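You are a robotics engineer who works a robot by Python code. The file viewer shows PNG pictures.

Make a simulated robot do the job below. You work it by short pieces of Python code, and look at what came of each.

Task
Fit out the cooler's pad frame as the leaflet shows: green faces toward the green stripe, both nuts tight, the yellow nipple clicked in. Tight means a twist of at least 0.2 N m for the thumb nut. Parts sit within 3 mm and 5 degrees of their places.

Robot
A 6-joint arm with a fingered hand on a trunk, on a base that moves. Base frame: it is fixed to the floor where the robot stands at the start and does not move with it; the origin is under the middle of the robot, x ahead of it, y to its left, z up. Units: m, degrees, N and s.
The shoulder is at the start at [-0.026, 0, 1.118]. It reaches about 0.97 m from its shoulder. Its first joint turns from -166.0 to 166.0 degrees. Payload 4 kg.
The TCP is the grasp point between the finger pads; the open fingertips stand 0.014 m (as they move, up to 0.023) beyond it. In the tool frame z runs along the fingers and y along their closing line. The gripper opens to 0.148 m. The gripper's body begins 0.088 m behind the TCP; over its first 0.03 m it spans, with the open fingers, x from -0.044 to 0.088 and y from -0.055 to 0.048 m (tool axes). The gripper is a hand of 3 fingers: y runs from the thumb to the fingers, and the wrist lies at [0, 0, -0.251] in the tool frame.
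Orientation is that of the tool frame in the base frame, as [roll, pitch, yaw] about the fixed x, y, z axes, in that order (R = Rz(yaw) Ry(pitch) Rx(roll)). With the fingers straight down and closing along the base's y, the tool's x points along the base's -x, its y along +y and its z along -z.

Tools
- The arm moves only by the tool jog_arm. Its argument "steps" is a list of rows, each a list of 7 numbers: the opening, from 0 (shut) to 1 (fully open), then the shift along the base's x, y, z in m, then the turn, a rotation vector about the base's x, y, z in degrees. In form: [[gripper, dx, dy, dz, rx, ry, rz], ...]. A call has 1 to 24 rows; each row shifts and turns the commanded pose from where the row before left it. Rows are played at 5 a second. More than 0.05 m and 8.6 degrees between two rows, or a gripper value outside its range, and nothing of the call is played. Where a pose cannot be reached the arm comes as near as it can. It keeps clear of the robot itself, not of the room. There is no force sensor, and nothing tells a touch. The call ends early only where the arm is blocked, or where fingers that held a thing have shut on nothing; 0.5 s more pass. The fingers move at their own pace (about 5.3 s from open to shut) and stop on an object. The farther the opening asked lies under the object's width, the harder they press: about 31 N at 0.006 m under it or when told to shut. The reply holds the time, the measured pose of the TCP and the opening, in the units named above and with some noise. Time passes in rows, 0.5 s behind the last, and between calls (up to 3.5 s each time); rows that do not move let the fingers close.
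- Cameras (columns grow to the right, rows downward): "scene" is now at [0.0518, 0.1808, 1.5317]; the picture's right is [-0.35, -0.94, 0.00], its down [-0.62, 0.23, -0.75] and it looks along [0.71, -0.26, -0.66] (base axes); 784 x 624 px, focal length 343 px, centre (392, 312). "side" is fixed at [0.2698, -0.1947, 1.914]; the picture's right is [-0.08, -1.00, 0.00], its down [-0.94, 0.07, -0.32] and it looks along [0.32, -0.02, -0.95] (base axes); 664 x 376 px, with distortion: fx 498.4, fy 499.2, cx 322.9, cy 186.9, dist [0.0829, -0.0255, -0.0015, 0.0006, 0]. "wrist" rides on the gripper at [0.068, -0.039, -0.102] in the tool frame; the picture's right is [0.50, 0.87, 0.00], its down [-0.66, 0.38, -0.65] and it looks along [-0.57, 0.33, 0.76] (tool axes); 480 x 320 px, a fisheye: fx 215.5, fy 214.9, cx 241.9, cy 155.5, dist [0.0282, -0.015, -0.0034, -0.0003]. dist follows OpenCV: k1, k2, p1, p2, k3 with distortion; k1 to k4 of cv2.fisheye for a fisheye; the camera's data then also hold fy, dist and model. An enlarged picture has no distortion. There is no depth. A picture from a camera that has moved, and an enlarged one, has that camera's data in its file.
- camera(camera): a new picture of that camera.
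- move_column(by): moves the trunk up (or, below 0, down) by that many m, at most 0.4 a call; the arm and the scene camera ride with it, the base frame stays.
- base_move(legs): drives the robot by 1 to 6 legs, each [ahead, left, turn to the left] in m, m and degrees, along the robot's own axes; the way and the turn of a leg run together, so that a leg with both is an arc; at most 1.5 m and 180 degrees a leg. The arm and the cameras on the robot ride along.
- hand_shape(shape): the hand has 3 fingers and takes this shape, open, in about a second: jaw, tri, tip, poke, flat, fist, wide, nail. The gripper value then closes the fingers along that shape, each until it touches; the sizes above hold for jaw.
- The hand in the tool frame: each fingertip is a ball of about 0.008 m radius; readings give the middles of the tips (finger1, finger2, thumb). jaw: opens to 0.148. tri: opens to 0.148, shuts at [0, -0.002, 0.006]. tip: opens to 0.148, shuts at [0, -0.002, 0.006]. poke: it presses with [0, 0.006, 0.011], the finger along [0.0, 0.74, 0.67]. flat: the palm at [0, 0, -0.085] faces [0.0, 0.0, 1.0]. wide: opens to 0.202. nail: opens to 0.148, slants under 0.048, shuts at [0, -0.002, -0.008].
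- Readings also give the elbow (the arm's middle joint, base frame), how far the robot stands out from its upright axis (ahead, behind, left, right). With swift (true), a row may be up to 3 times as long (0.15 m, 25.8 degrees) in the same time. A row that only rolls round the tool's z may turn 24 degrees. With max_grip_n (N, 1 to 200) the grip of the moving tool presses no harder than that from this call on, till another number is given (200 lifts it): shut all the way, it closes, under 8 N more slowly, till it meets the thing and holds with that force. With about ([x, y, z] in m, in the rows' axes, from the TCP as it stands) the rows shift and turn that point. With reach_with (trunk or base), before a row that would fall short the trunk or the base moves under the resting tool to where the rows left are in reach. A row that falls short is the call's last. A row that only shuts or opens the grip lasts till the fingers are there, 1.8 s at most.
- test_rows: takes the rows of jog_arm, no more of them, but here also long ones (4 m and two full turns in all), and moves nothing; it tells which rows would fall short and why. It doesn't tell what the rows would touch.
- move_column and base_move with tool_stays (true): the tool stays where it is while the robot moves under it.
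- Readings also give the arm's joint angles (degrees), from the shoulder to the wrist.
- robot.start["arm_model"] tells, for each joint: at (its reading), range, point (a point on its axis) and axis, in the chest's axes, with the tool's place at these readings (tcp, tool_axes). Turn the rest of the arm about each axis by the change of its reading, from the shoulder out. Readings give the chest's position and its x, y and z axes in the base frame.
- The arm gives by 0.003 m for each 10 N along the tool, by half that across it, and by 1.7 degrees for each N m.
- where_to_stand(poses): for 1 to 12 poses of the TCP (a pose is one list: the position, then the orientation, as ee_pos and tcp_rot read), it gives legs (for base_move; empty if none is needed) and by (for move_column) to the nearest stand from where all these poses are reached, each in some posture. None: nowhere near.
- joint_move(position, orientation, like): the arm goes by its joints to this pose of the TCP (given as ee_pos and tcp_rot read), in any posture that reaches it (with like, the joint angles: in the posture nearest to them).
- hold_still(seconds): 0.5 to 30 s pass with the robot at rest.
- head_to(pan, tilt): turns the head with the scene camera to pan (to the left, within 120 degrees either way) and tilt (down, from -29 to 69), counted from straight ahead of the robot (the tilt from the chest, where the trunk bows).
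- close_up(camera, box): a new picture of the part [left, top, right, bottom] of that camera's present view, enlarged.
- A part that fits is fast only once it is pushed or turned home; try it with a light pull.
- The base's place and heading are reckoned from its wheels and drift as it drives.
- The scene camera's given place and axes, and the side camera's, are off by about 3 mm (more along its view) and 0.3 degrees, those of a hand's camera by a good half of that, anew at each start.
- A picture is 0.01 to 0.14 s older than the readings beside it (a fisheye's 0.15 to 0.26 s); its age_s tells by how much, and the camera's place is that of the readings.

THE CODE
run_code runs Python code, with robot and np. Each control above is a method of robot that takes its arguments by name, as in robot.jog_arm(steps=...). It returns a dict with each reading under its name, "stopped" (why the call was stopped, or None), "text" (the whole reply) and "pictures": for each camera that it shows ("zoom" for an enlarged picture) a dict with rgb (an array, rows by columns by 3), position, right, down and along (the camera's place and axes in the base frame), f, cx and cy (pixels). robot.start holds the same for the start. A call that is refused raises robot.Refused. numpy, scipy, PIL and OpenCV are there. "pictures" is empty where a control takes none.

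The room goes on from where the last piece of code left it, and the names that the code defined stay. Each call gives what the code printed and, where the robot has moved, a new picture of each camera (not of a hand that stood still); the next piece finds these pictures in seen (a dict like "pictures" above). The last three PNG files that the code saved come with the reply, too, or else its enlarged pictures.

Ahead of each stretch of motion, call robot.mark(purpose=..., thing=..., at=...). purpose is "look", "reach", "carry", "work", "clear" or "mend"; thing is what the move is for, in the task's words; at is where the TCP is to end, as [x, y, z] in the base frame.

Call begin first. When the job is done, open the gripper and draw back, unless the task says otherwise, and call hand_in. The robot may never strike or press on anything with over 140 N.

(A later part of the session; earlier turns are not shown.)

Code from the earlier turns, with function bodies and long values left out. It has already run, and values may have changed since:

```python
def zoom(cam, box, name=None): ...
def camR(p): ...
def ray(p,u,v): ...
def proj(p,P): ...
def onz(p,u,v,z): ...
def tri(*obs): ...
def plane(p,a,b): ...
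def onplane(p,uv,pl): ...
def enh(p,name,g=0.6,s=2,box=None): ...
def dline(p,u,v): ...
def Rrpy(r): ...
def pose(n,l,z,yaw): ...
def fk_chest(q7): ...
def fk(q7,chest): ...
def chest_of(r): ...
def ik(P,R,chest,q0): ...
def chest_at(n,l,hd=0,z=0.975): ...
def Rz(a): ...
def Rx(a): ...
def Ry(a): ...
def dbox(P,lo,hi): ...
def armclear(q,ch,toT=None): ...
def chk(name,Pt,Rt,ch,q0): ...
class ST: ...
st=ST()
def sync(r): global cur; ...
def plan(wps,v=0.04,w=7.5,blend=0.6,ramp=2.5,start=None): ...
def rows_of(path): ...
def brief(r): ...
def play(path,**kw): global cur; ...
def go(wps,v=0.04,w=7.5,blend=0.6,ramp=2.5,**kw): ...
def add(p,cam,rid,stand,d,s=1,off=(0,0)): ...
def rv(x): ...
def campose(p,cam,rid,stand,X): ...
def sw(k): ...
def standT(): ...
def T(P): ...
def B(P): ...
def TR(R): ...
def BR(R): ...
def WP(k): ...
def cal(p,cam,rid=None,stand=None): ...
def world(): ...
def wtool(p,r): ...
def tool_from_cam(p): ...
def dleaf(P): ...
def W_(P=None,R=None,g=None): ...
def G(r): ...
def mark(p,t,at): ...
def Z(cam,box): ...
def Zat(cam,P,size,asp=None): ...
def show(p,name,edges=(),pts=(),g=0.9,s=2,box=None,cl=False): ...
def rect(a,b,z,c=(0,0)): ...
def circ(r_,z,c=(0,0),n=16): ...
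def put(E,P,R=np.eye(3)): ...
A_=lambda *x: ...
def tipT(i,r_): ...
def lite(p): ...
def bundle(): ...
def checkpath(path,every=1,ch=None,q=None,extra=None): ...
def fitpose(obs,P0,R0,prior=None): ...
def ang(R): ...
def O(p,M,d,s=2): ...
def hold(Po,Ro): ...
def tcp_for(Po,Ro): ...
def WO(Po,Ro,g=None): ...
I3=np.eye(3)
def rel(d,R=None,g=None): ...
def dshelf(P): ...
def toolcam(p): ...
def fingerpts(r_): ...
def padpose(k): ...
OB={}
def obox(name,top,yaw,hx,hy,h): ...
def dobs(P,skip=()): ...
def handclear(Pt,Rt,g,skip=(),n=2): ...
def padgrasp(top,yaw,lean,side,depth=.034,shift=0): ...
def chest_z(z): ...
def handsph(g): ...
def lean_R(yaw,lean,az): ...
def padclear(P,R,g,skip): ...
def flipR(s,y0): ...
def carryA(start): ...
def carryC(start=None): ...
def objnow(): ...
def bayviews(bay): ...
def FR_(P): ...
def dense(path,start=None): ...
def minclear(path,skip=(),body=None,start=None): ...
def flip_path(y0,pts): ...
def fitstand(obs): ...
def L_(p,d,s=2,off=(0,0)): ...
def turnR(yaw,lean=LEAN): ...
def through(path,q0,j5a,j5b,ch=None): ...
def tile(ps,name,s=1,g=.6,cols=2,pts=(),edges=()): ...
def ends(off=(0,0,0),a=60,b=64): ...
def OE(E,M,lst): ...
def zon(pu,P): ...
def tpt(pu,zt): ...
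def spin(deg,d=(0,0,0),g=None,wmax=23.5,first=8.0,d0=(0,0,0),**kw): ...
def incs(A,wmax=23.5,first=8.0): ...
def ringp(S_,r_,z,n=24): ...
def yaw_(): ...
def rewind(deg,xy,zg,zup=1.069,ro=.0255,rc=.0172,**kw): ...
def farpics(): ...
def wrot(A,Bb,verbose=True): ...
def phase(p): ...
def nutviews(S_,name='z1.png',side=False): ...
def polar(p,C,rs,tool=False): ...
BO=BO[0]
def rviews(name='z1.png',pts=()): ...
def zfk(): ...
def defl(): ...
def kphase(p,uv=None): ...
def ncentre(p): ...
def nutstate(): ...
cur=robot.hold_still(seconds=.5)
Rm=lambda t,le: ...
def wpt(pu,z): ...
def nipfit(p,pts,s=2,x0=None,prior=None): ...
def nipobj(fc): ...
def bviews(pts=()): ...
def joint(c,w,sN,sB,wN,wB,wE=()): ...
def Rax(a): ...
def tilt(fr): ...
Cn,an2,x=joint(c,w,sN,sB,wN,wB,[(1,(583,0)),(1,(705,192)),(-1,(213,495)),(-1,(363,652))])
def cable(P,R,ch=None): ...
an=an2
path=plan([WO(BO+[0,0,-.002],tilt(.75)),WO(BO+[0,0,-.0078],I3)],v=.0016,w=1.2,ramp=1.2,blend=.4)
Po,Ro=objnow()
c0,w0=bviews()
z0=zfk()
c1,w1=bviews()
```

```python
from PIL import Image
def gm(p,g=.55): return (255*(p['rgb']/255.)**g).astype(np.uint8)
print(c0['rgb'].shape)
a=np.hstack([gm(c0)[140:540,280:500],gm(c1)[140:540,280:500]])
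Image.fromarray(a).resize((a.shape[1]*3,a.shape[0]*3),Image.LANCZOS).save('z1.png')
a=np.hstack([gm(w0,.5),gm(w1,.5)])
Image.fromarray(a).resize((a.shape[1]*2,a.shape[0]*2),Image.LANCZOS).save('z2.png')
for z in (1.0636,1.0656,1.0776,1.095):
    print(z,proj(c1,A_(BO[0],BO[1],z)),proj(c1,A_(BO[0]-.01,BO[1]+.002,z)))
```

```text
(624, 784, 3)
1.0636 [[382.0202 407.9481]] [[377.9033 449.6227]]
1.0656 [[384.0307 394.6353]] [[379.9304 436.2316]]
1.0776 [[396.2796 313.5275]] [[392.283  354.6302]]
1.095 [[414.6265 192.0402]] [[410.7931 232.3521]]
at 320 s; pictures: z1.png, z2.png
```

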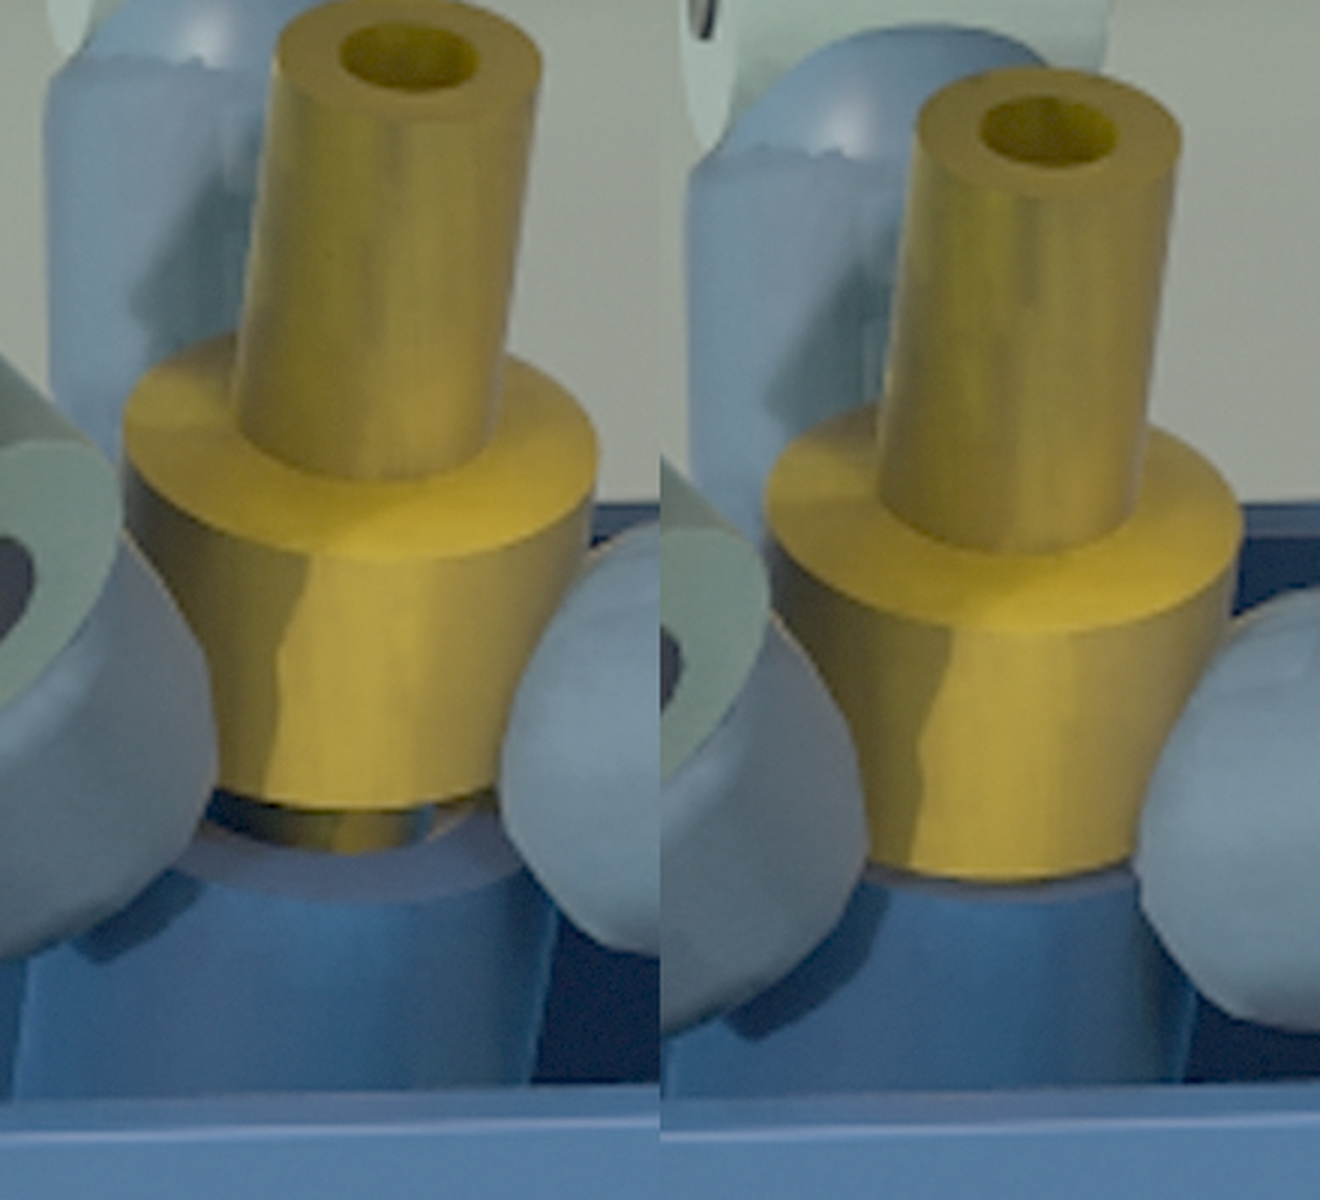

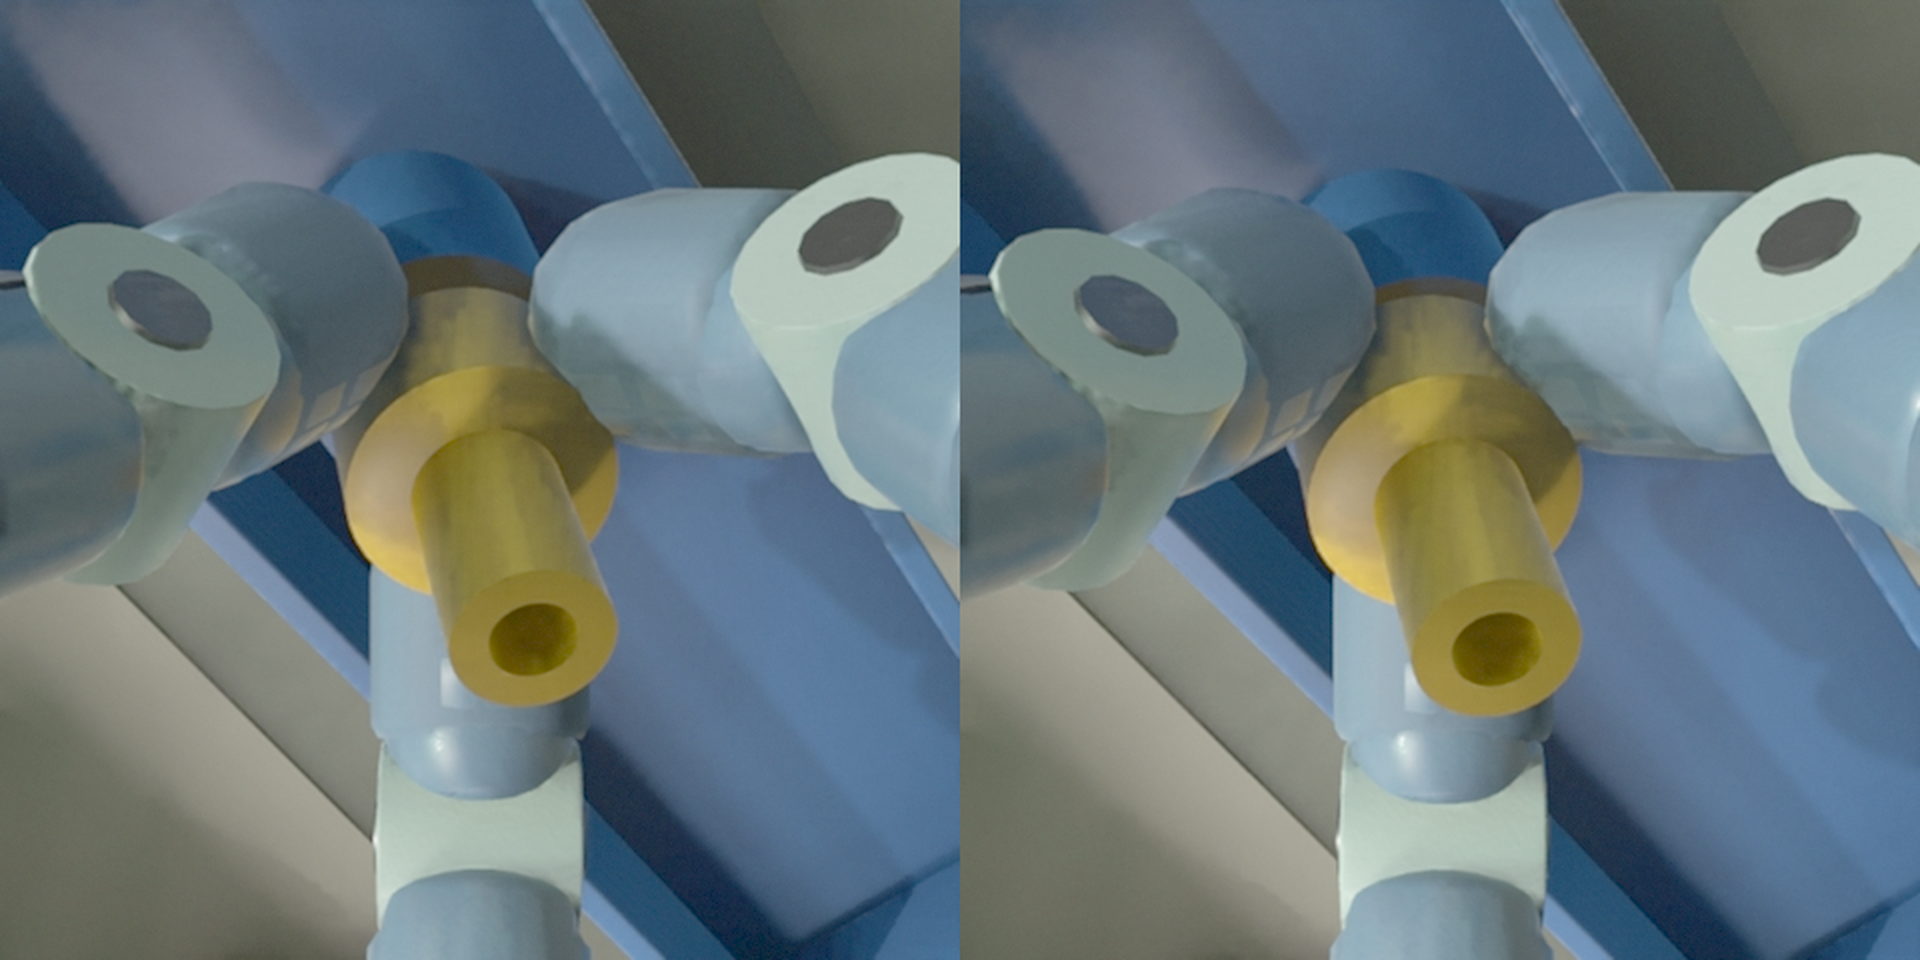

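```python
r=go([rel([0.0006,0,-0.0035])],v=0.0015,ramp=1.5,max_grip_n=24)
print(T(st.P),zfk(),(zfk()-T(st.P)-(z0-A_(0.7436,-0.0887,1.079)))*1000)
c2,w2=bviews()
def cmp(cs,ws):
    a=np.hstack([gm(c)[140:540,280:500] for c in cs]);s=3
    Image.fromarray(a).resize((a.shape[1]*s,a.shape[0]*s),Image.LANCZOS).save('z1.png')
    a=np.hstack([gm(w,.5)[60:400,90:390] for w in ws])
    Image.fromarray(a).resize((a.shape[1]*2,a.shape[0]*2),Image.LANCZOS).save('z2.png')
cmp([c1,c2],[w1,w2])
```

```text
t 320.6 stopped None T [ 0.7415 -0.0864  1.0739] err mm [-3.2  2.4  7.9] rot err [ 0.42 -0.14  0.19] w 0.0195 q [11.5, 8.4, 0.0, 75.1, -0.8, 73.5, 68.8] chest [0.0885, -0.2291, 0.9792]
[ 0.7447 -0.0887  1.066 ] [ 0.7419 -0.0866  1.0733] [-1.6299  1.0886  7.1257]
at 321 s; pictures: scene, wrist, side, z1.png, z2.png
```

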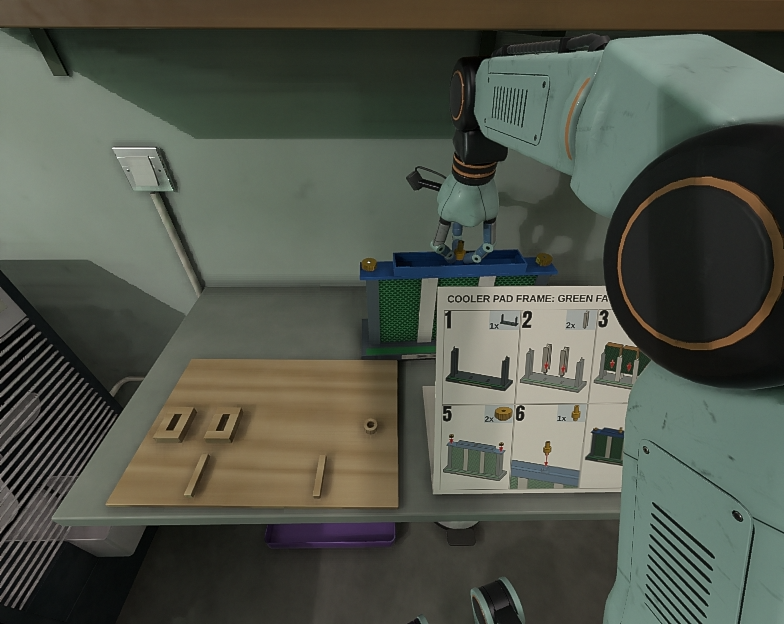

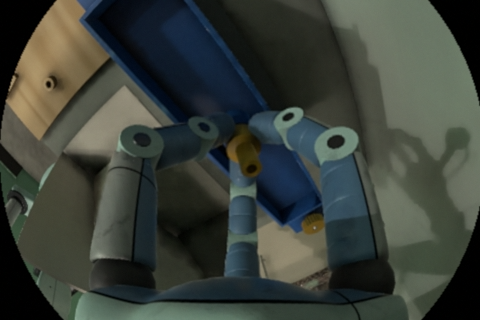

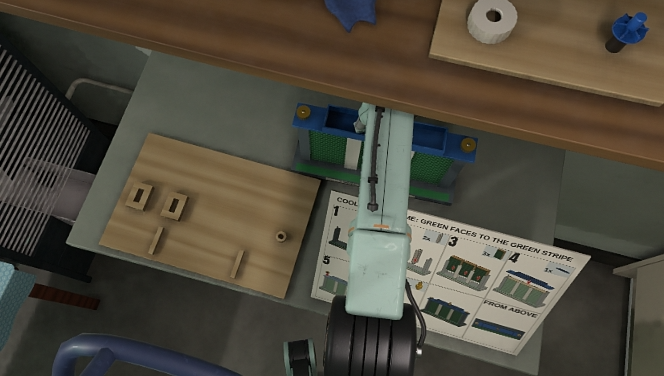

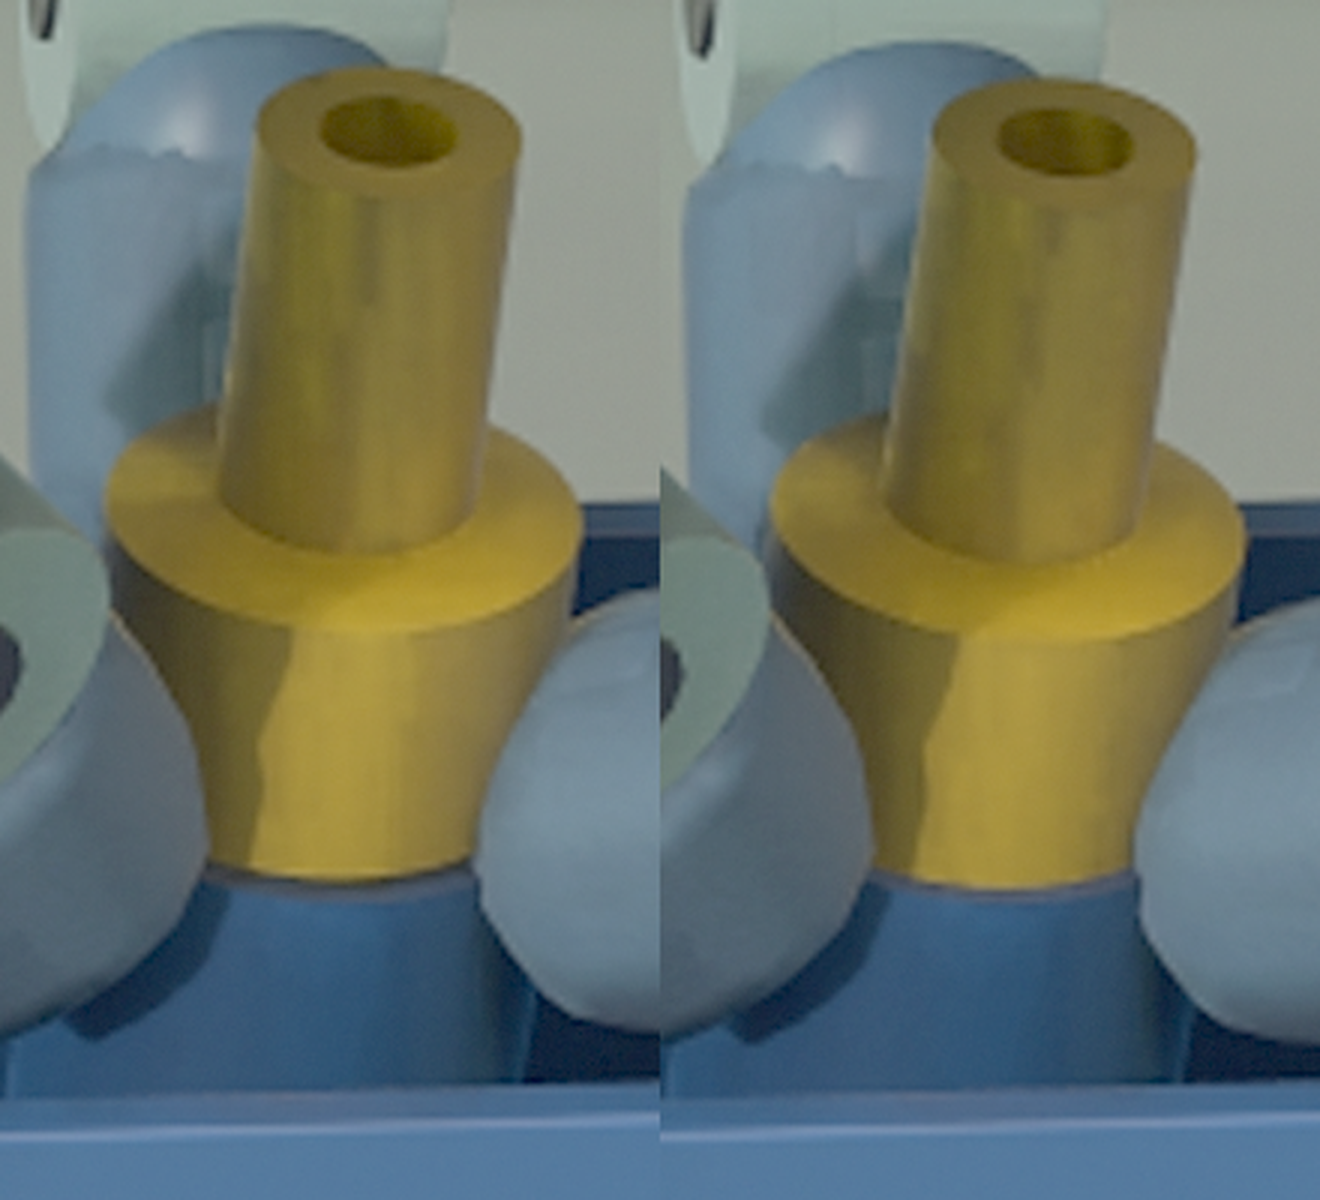

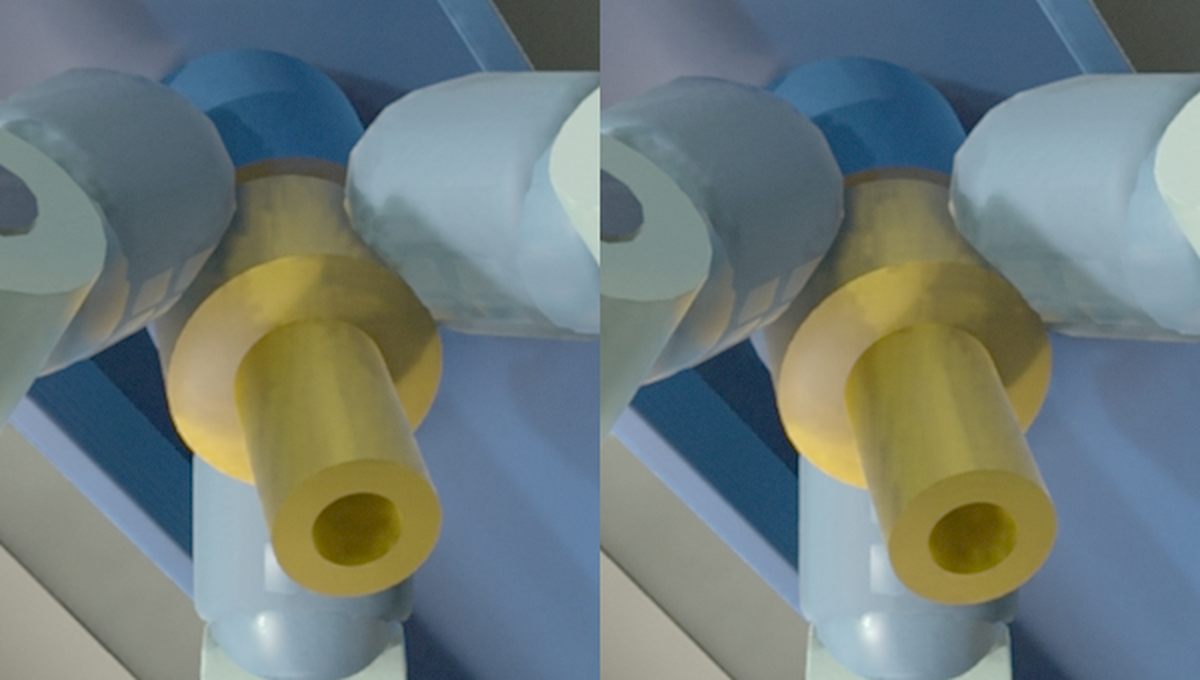

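```python
tgt=A_(0.7432,-0.0882,1.0764)
mark('work','yellow nipple',tgt)
r=go([W_(tgt)],v=0.003,ramp=1.5,max_grip_n=16)
print(T(st.P),zfk(),(zfk()-T(st.P)-(z0-A_(0.7436,-0.0887,1.079)))*1000)
c3,w3=bviews();cmp([c2,c3],[w2,w3])
```

```text
t 322.1 stopped None T [ 0.7417 -0.0859  1.0751] err mm [-1.5  2.3 -1.3] rot err [0.56 0.41 0.25] w 0.0175 q [11.5, 8.5, 0.0, 74.5, -0.8, 74.3, 68.7] chest [0.0889, -0.2301, 0.9799]
[ 0.7432 -0.0882  1.0764] [ 0.742  -0.0875  1.0757] [-0.0217 -0.3015 -0.8989]
at 322 s; pictures: scene, wrist, side, z1.png, z2.png
```

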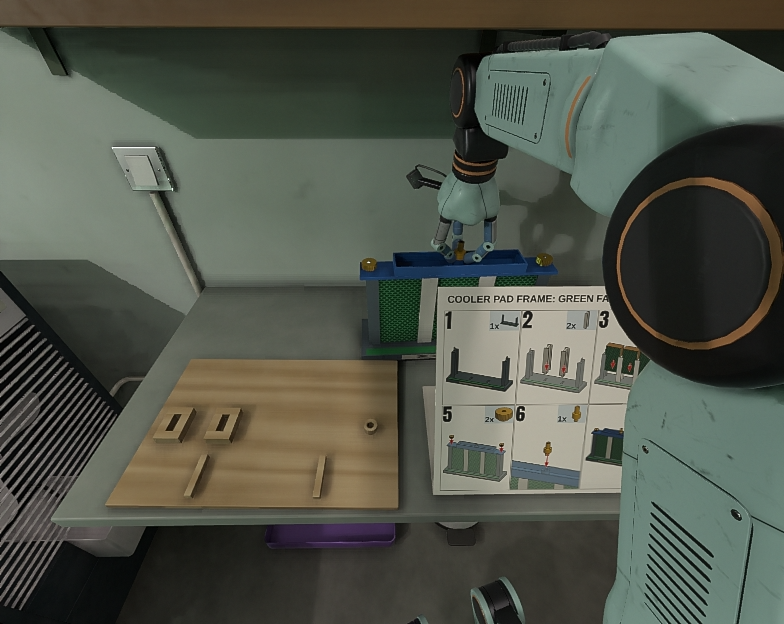

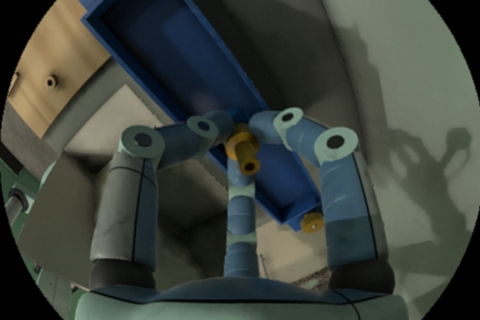

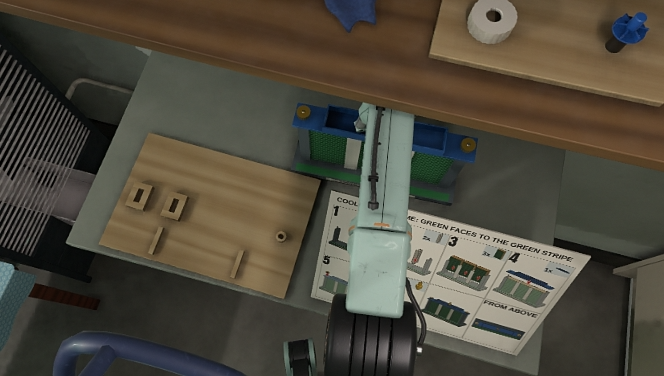

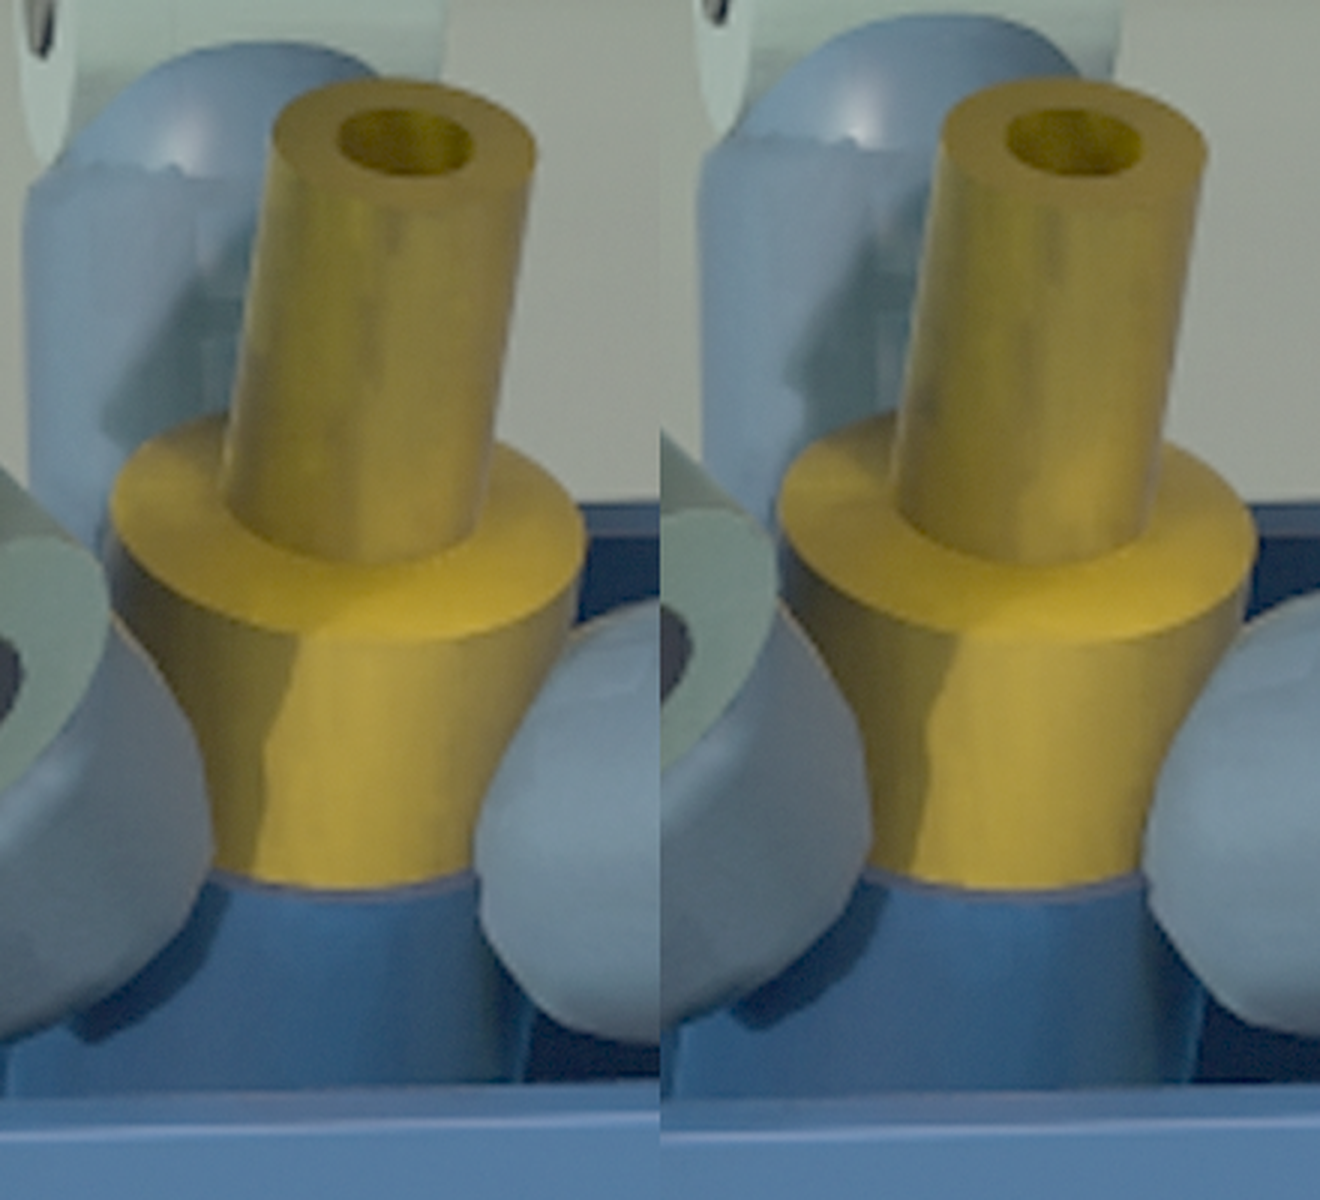

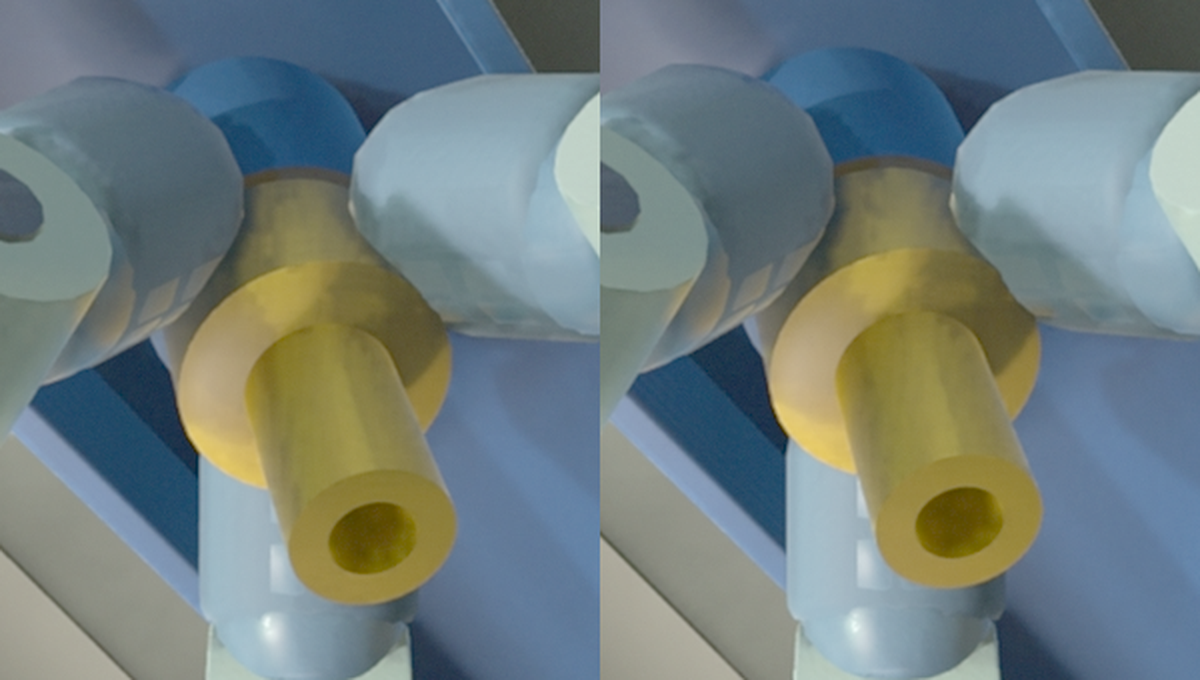

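```python
tgt=A_(0.7431,-0.0882,1.0778)
mark('work','yellow nipple',tgt)
r=go([W_(tgt)],v=0.001,ramp=1)
print(T(st.P),zfk(),(zfk()-T(st.P)-(z0-A_(0.7436,-0.0887,1.079)))*1000)
c4,w4=bviews();cmp([c3,c4],[w3,w4])
```

```text
t 323.2 stopped None T [ 0.7418 -0.0859  1.0752] err mm [-1.3  2.3 -2.6] rot err [0.56 0.41 0.25] w 0.0175 q [11.5, 8.5, 0.0, 74.5, -0.8, 74.3, 68.7] chest [0.0889, -0.2301, 0.98]
[ 0.7431 -0.0882  1.0778] [ 0.742  -0.0875  1.0758] [ 0.0582 -0.3089 -2.1442]
at 323 s; pictures: scene, wrist, side, z1.png, z2.png
```

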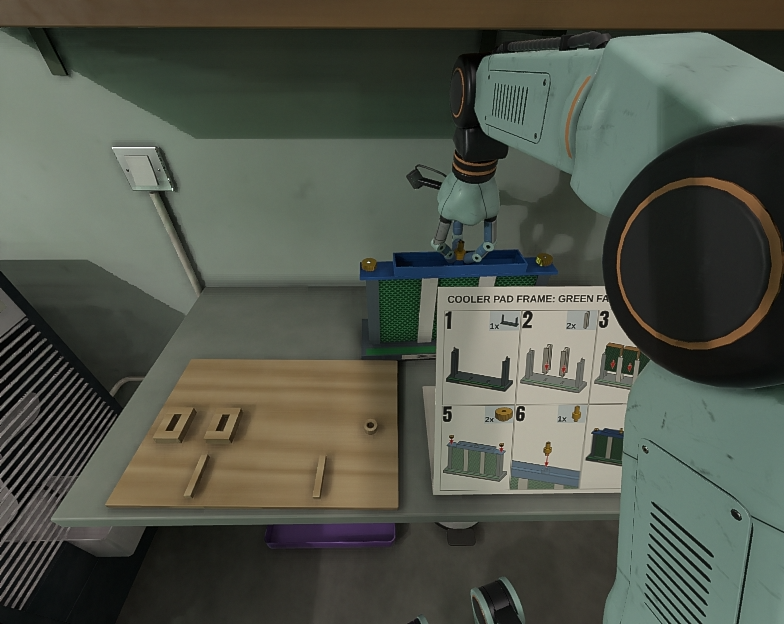

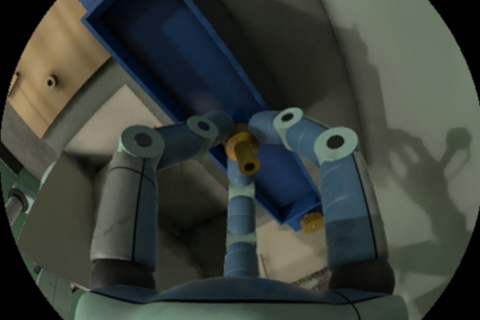

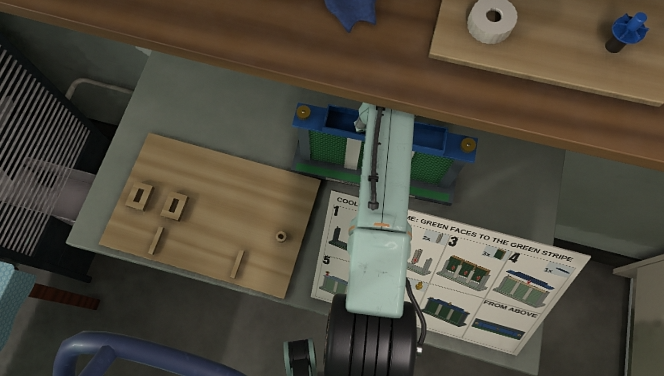

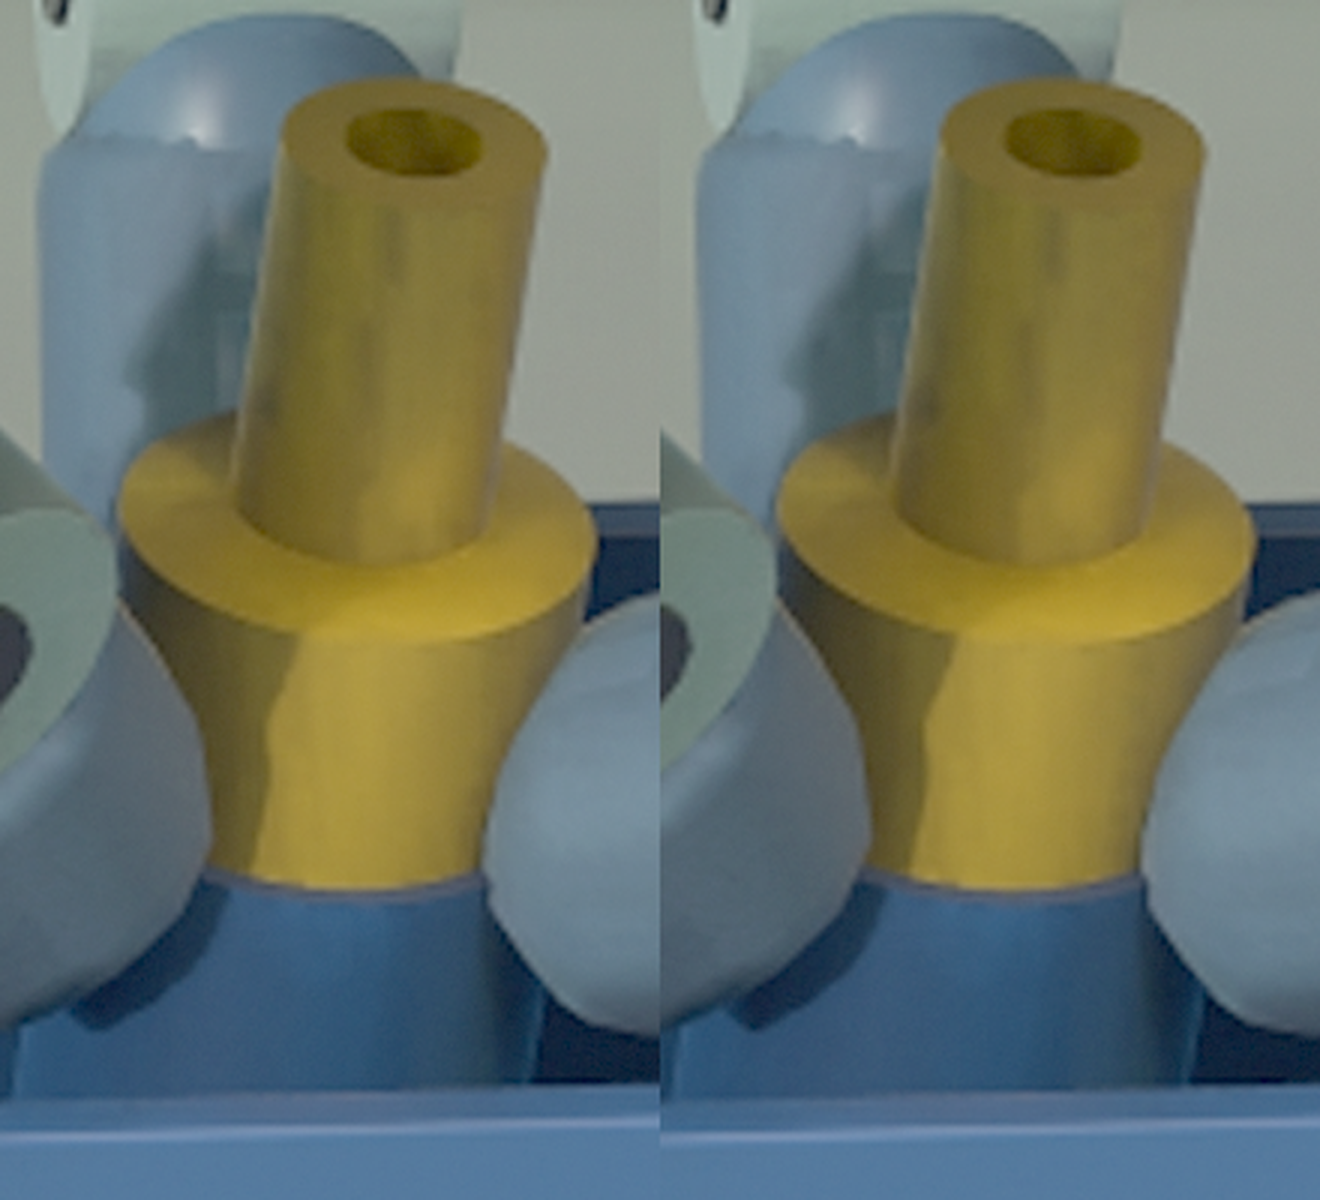

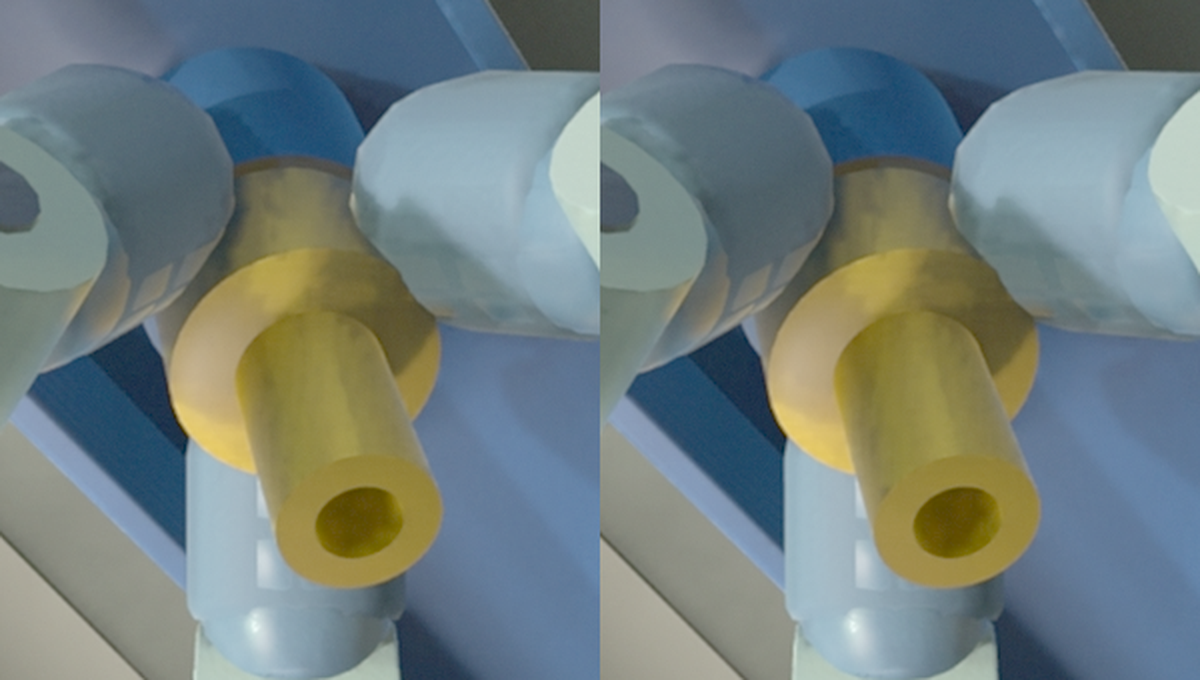

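```python
obox('nipple',[BO[0],BO[1],1.0952],30,.0055,.0055,.018);obox('collar',[BO[0],BO[1],1.0776],30,.0095,.0095,.012)
Rn=TR(st.R);P0=T(st.P);d=A_(np.cos(np.radians(120)),np.sin(np.radians(120)),0)
for r_ in (.018,.0225,.026,.03,.034):
    for z in (1.0778,1.080,1.082):
        P=A_(P0[0],P0[1],z);s=(B(P),st.R,G(r_));print(r_,z,cable(B(P),st.R),end=' ');minclear([s],start=s)
for k in (0,.01,.02,.04,.06,.1,.15,.2,.28):
    P=A_(P0[0],P0[1],1.081)+d*k;s=(B(P),st.R,G(.03));print(k,cable(B(P),st.R),end=' ');minclear([s],start=s)
print({k:T(v) for k,v in cur.items() if 'finger' in k or 'thumb' in k} if any('thumb' in k for k in cur) else cur.keys())
```

```text
0.018 1.0778 5.8 min clear [((-0.0048, 0), 'collar'), ((-0.002, 0), 'boss'), ((0.003, 0), 'nipple'), ((0.004, 0), 'wF')]
0.018 1.08 4.1 min clear [((-0.0048, 0), 'collar'), ((-0.0004, 0), 'boss'), ((0.0019, 0), 'nipple'), ((0.0062, 0), 'wF')]
0.018 1.082 2.7 min clear [((-0.0048, 0), 'collar'), ((0.0011, 0), 'nipple'), ((0.0013, 0), 'boss'), ((0.0082, 0), 'wF')]
0.0225 1.0778 5.8 min clear [((-0.0003, 0), 'collar'), ((0.0011, 0), 'boss'), ((0.005, 0), 'wF'), ((0.0065, 0), 'wN')]
0.0225 1.08 4.1 min clear [((-0.0003, 0), 'collar'), ((0.0021, 0), 'boss'), ((0.0061, 0), 'nipple'), ((0.0071, 0), 'wF')]
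0.0225 1.082 2.7 min clear [((-0.0003, 0), 'collar'), ((0.0034, 0), 'boss'), ((0.0055, 0), 'nipple'), ((0.0091, 0), 'wF')]
0.026 1.0778 5.8 min clear [((0.0032, 0), 'collar'), ((0.0039, 0), 'boss'), ((0.005, 0), 'wN'), ((0.0064, 0), 'wF')]
0.026 1.08 4.1 min clear [((0.0032, 0), 'collar'), ((0.0046, 0), 'boss'), ((0.0063, 0), 'wN'), ((0.0085, 0), 'wF')]
0.026 1.082 2.7 min clear [((0.0032, 0), 'collar'), ((0.0056, 0), 'boss'), ((0.0076, 0), 'wN'), ((0.009, 0), 'nipple')]
0.03 1.0778 5.8 min clear [((0.0032, 0), 'wN'), ((0.0072, 0), 'collar'), ((0.0073, 0), 'boss'), ((0.0087, 0), 'wF')]
0.03 1.08 4.1 min clear [((0.0045, 0), 'wN'), ((0.0072, 0), 'collar'), ((0.0078, 0), 'boss'), ((0.0107, 0), 'wF')]
0.03 1.082 2.7 min clear [((0.0059, 0), 'wN'), ((0.0072, 0), 'collar'), ((0.0085, 0), 'boss'), ((0.0125, 0), 'wF')]
0.034 1.0778 5.8 min clear [((0.0013, 0), 'wN'), ((0.0108, 0), 'boss'), ((0.0112, 0), 'collar'), ((0.0117, 0), 'wF')]
0.034 1.08 4.1 min clear [((0.0028, 0), 'wN'), ((0.0111, 0), 'boss'), ((0.0112, 0), 'collar'), ((0.0134, 0), 'wF')]
0.034 1.082 2.7 min clear [((0.0044, 0), 'wN'), ((0.0112, 0), 'collar'), ((0.0116, 0), 'boss'), ((0.0151, 0), 'wF')]
0 3.4 min clear [((0.0052, 0), 'wN'), ((0.0072, 0), 'collar'), ((0.0081, 0), 'boss'), ((0.0116, 0), 'wF')]
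0.01 3.7 min clear [((0.0025, 0), 'wN'), ((0.0032, 0), 'boss'), ((0.005, 0), 'collar'), ((0.0096, 0), 'nipple')]
0.02 3.6 min clear [((0.0002, 0), 'wN'), ((0.0049, 0), 'boss'), ((0.005, 0), 'collar'), ((0.0096, 0), 'nipple')]
0.04 7.8 min clear [((0.0002, 0), 'wN'), ((0.0105, 0), 'collar'), ((0.0108, 0), 'wF'), ((0.0129, 0), 'boss')]
0.06 10.5 min clear [((0.0062, 0), 'wN'), ((0.0155, 0), 'wF'), ((0.0203, 0), 'trP'), ((0.0252, 0), 'wL')]
0.1 21.9 min clear [((0.012, 0), 'wN'), ((0.0218, 0), 'wL'), ((0.0276, 0), 'trP'), ((0.0299, 0), 'wF')]
0.15 44.7 min clear [((0.0189, 0), 'wL'), ((0.0189, 0), 'wN'), ((0.0255, 0), 'nutL'), ((0.029, 0), 'trP')]
0.2 68.5 min clear [((0.0402, 0), 'trP'), ((0.0428, 0), 'nutL'), ((0.046, 0), 'frame'), ((0.0513, 0), 'studL')]
0.28 106.1 min clear [((0.0683, 0), 'shelf'), ((0.0986, 0), 'trP'), ((0.1041, 0), 'nutL'), ((0.1077, 0), 'frame')]
dict_keys(['stopped', 'text', 'time', 'ee_pos', 'tcp_rot', 'grip_width', 'shape', 'fingertips', 'joint angles', 'elbow', "joints allow a turn about the tool's z of", 'trunk travel left (down, up)', 'robot x, y, heading', 'stands out', 'chest position', 'chest axes', 'head pan, tilt', 'pictures'])
at 323 s; pictures: none, as the robot has not moved
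```

```python
def pz(k,z): return A_(P0[0],P0[1],z)+d*k
g1=G(.028);s1=(st.P,st.R,g1)
wps=[W_(pz(.006,1.085),Ry(-4.5)@Rn,G(.029)),W_(pz(.04,1.090),Ry(-6)@Rn,G(.029)),W_(pz(.11,1.10),Ry(-7)@Rn),W_(pz(.27,1.11),Ry(-10)@Rn)]
pa=plan(wps[:2]+[W_(pz(.11,1.10),Ry(-7)@Rn)],v=.012,w=1.6,blend=.5,ramp=2,start=s1)
path=plan(wps,v=.022,w=1.2,blend=.5,ramp=2.5,start=s1)
print(len(path));minclear(path,start=s1)
checkpath(path,extra=lambda P,R,g:cable(B(P),BR(R)));
```

```text
19
min clear [((0.0035, 4), 'collar'), ((0.0042, 0), 'wN'), ((0.0048, 4), 'boss'), ((0.0075, 5), 'nipple')]
0 [ 0.743 -0.088  1.078] [11.  8. 75. -2. 74. 69.] ok [0.003, 0.0, 0.165] hand 0.088 5.7
1 [ 0.742 -0.087  1.079] [11.  8. 75. -2. 73. 70.] ok [0.003, -0.0, 0.165] hand 0.087 5.7
2 [ 0.742 -0.086  1.081] [11.  7. 76. -2. 72. 70.] ok [0.003, -0.001, 0.166] hand 0.087 4.8
3 [ 0.741 -0.084  1.083] [10.  6. 78. -2. 70. 70.] ok [0.004, -0.001, 0.166] hand 0.086 6.9
4 [ 0.739 -0.081  1.085] [10.  5. 79. -3. 69. 71.] ok [0.003, -0.002, 0.167] hand 0.083 7.8
5 [ 0.731 -0.067  1.088] [ 8.  3. 81. -4. 68. 74.] ok [0.002, 0.008, 0.167] hand 0.076 11.3
6 [ 0.721 -0.049  1.091] [ 5.  2. 82. -6. 67. 77.] ok [0.001, 0.022, 0.167] hand 0.068 18.0
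7 [ 0.71  -0.031  1.094] [ 2.  1. 83. -8. 68. 80.] ok [-0.0, 0.035, 0.168] hand 0.061 28.8
8 [ 0.7   -0.013  1.097] [-2.  0. 84. -9. 68. 84.] ok [-0.002, 0.047, 0.172] hand 0.056 40.4
9 [0.689 0.005 1.099] [ -5.  -0.  84. -11.  68.  87.] ok [-0.005, 0.059, 0.177] hand 0.055 52.3
10 [0.679 0.023 1.101] [ -8.  -1.  84. -13.  69.  91.] ok [-0.006, 0.071, 0.183] hand 0.057 64.5
11 [0.668 0.041 1.102] [-11.  -1.  85. -15.  69.  94.] ok [-0.003, 0.084, 0.186] hand 0.063 76.7
12 [0.658 0.059 1.104] [-15.  -1.  85. -17.  70.  98.] ok [0.0, 0.096, 0.191] hand 0.071 88.9
13 [0.647 0.078 1.105] [-18.  -1.  85. -18.  70. 101.] ok [0.006, 0.108, 0.198] hand 0.072 100.9
14 [0.637 0.096 1.106] [-22.  -0.  84. -20.  71. 105.] ok [0.014, 0.12, 0.206] hand 0.074 112.8
15 [0.626 0.114 1.108] [-25.   0.  84. -22.  72. 108.] ok [0.025, 0.131, 0.215] hand 0.077 124.5
16 [0.616 0.131 1.109] [-28.   1.  83. -23.  73. 111.] ok [0.035, 0.143, 0.224] hand 0.081 135.5
17 [0.61  0.142 1.11 ] [-30.   1.  83. -24.  74. 113.] ok [0.042, 0.149, 0.23] hand 0.083 142.4
18 [0.608 0.146 1.11 ] [-30.   2.  82. -25.  74. 114.] ok [0.044, 0.152, 0.232] hand 0.084 144.5
at 323 s; pictures: none, as the robot has not moved
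```

```python
wps=[W_(pz(.006,1.0845),Ry(-4.5)@Rn,G(.030)),W_(pz(.04,1.088),Ry(-6.5)@Rn,G(.030)),W_(pz(.12,1.088),Ry(-7)@Rn),W_(pz(.27,1.088),Ry(-7)@Rn)]
path=plan(wps,v=.022,w=1.6,blend=.5,ramp=7,start=s1)
print(len(path));minclear(path,start=s1)
checkpath(path,extra=lambda P,R,g:cable(B(P),BR(R)));
```

```text
22
min clear [((0.0038, 7), 'wN'), ((0.0043, 5), 'collar'), ((0.0044, 6), 'boss'), ((0.0075, 0), 'wF')]
0 [ 0.743 -0.088  1.078] [11.  8. 74. -1. 74. 69.] ok [0.003, -0.0, 0.165] hand 0.088 5.7
1 [ 0.743 -0.088  1.078] [11.  8. 75. -2. 74. 69.] ok [0.003, 0.0, 0.165] hand 0.088 5.9
2 [ 0.742 -0.087  1.079] [11.  8. 75. -2. 73. 70.] ok [0.003, -0.0, 0.165] hand 0.087 5.7
3 [ 0.742 -0.086  1.081] [11.  7. 76. -2. 72. 70.] ok [0.003, -0.001, 0.166] hand 0.087 5.1
4 [ 0.741 -0.085  1.082] [11.  6. 77. -2. 71. 70.] ok [0.004, -0.001, 0.166] hand 0.086 6.0
5 [ 0.739 -0.082  1.084] [10.  5. 79. -3. 69. 71.] ok [0.004, -0.001, 0.166] hand 0.083 8.5
6 [ 0.733 -0.07   1.086] [ 8.  4. 81. -4. 68. 73.] ok [0.004, 0.007, 0.166] hand 0.076 12.3
7 [ 0.722 -0.051  1.088] [ 5.  2. 83. -6. 66. 77.] ok [0.004, 0.022, 0.164] hand 0.066 19.6
8 [ 0.711 -0.033  1.088] [ 2.  1. 84. -8. 66. 80.] ok [0.004, 0.034, 0.163] hand 0.057 30.3
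9 [ 0.7   -0.014  1.088] [ -1.   0.  85. -10.  66.  84.] ok [0.005, 0.046, 0.164] hand 0.05 41.4
10 [0.689 0.005 1.088] [ -5.  -0.  86. -11.  67.  88.] ok [0.006, 0.057, 0.167] hand 0.047 52.7
11 [0.678 0.024 1.088] [ -8.  -0.  86. -13.  67.  91.] ok [0.006, 0.069, 0.172] hand 0.048 63.8
12 [0.668 0.043 1.088] [-11.  -0.  86. -15.  68.  95.] ok [0.005, 0.08, 0.174] hand 0.054 74.5
13 [0.657 0.061 1.088] [-15.  -0.  86. -16.  68.  98.] ok [0.007, 0.09, 0.179] hand 0.064 85.2
14 [0.646 0.08  1.088] [-18.   0.  86. -18.  69. 101.] ok [0.012, 0.101, 0.185] hand 0.076 95.8
15 [0.636 0.098 1.088] [-21.   1.  86. -19.  70. 104.] ok [0.019, 0.111, 0.193] hand 0.088 105.5
16 [0.627 0.112 1.088] [-23.   1.  85. -20.  71. 107.] ok [0.024, 0.119, 0.199] hand 0.091 113.6
17 [0.62  0.124 1.088] [-25.   2.  85. -20.  72. 109.] ok [0.03, 0.126, 0.205] hand 0.093 120.2
18 [0.615 0.134 1.088] [-27.   2.  84. -21.  72. 110.] ok [0.035, 0.131, 0.21] hand 0.095 125.3
19 [0.611 0.14  1.088] [-28.   3.  84. -21.  73. 111.] ok [0.038, 0.134, 0.213] hand 0.096 129.0
20 [0.609 0.144 1.088] [-29.   3.  83. -22.  73. 112.] ok [0.04, 0.136, 0.215] hand 0.097 131.1
21 [0.608 0.146 1.088] [-29.   3.  83. -22.  73. 112.] ok [0.04, 0.137, 0.216] hand 0.097 131.8
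at 323 s; pictures: none, as the robot has not moved
```

```python
mark('clear','yellow nipple',T(path[-1][0]))
r=play([s1])
print(T(st.P),zfk(),(zfk()-T(st.P)-(z0-A_(0.7436,-0.0887,1.079)))*1000, cur['fingertips'])
c5,w5=bviews()
```

```text
t 324.3 stopped None T [ 0.741  -0.0876  1.0769] err mm [-2.1  0.6 -0.9] rot err [0.52 0.27 0.23] w 0.0415 q [11.5, 8.4, 0.0, 74.3, -0.9, 74.4, 68.8] chest [0.0888, -0.2301, 0.98]
[ 0.7431 -0.0882  1.0778] [ 0.7421 -0.0878  1.0782] [ 0.2051 -0.6429  0.2081] [[0.0248, 0.0143, 0.0067], [-0.0251, 0.014, 0.0065], [0.0012, -0.0279, 0.0064]]
at 324 s; pictures: scene, wrist, side, z1.png, z2.png
```

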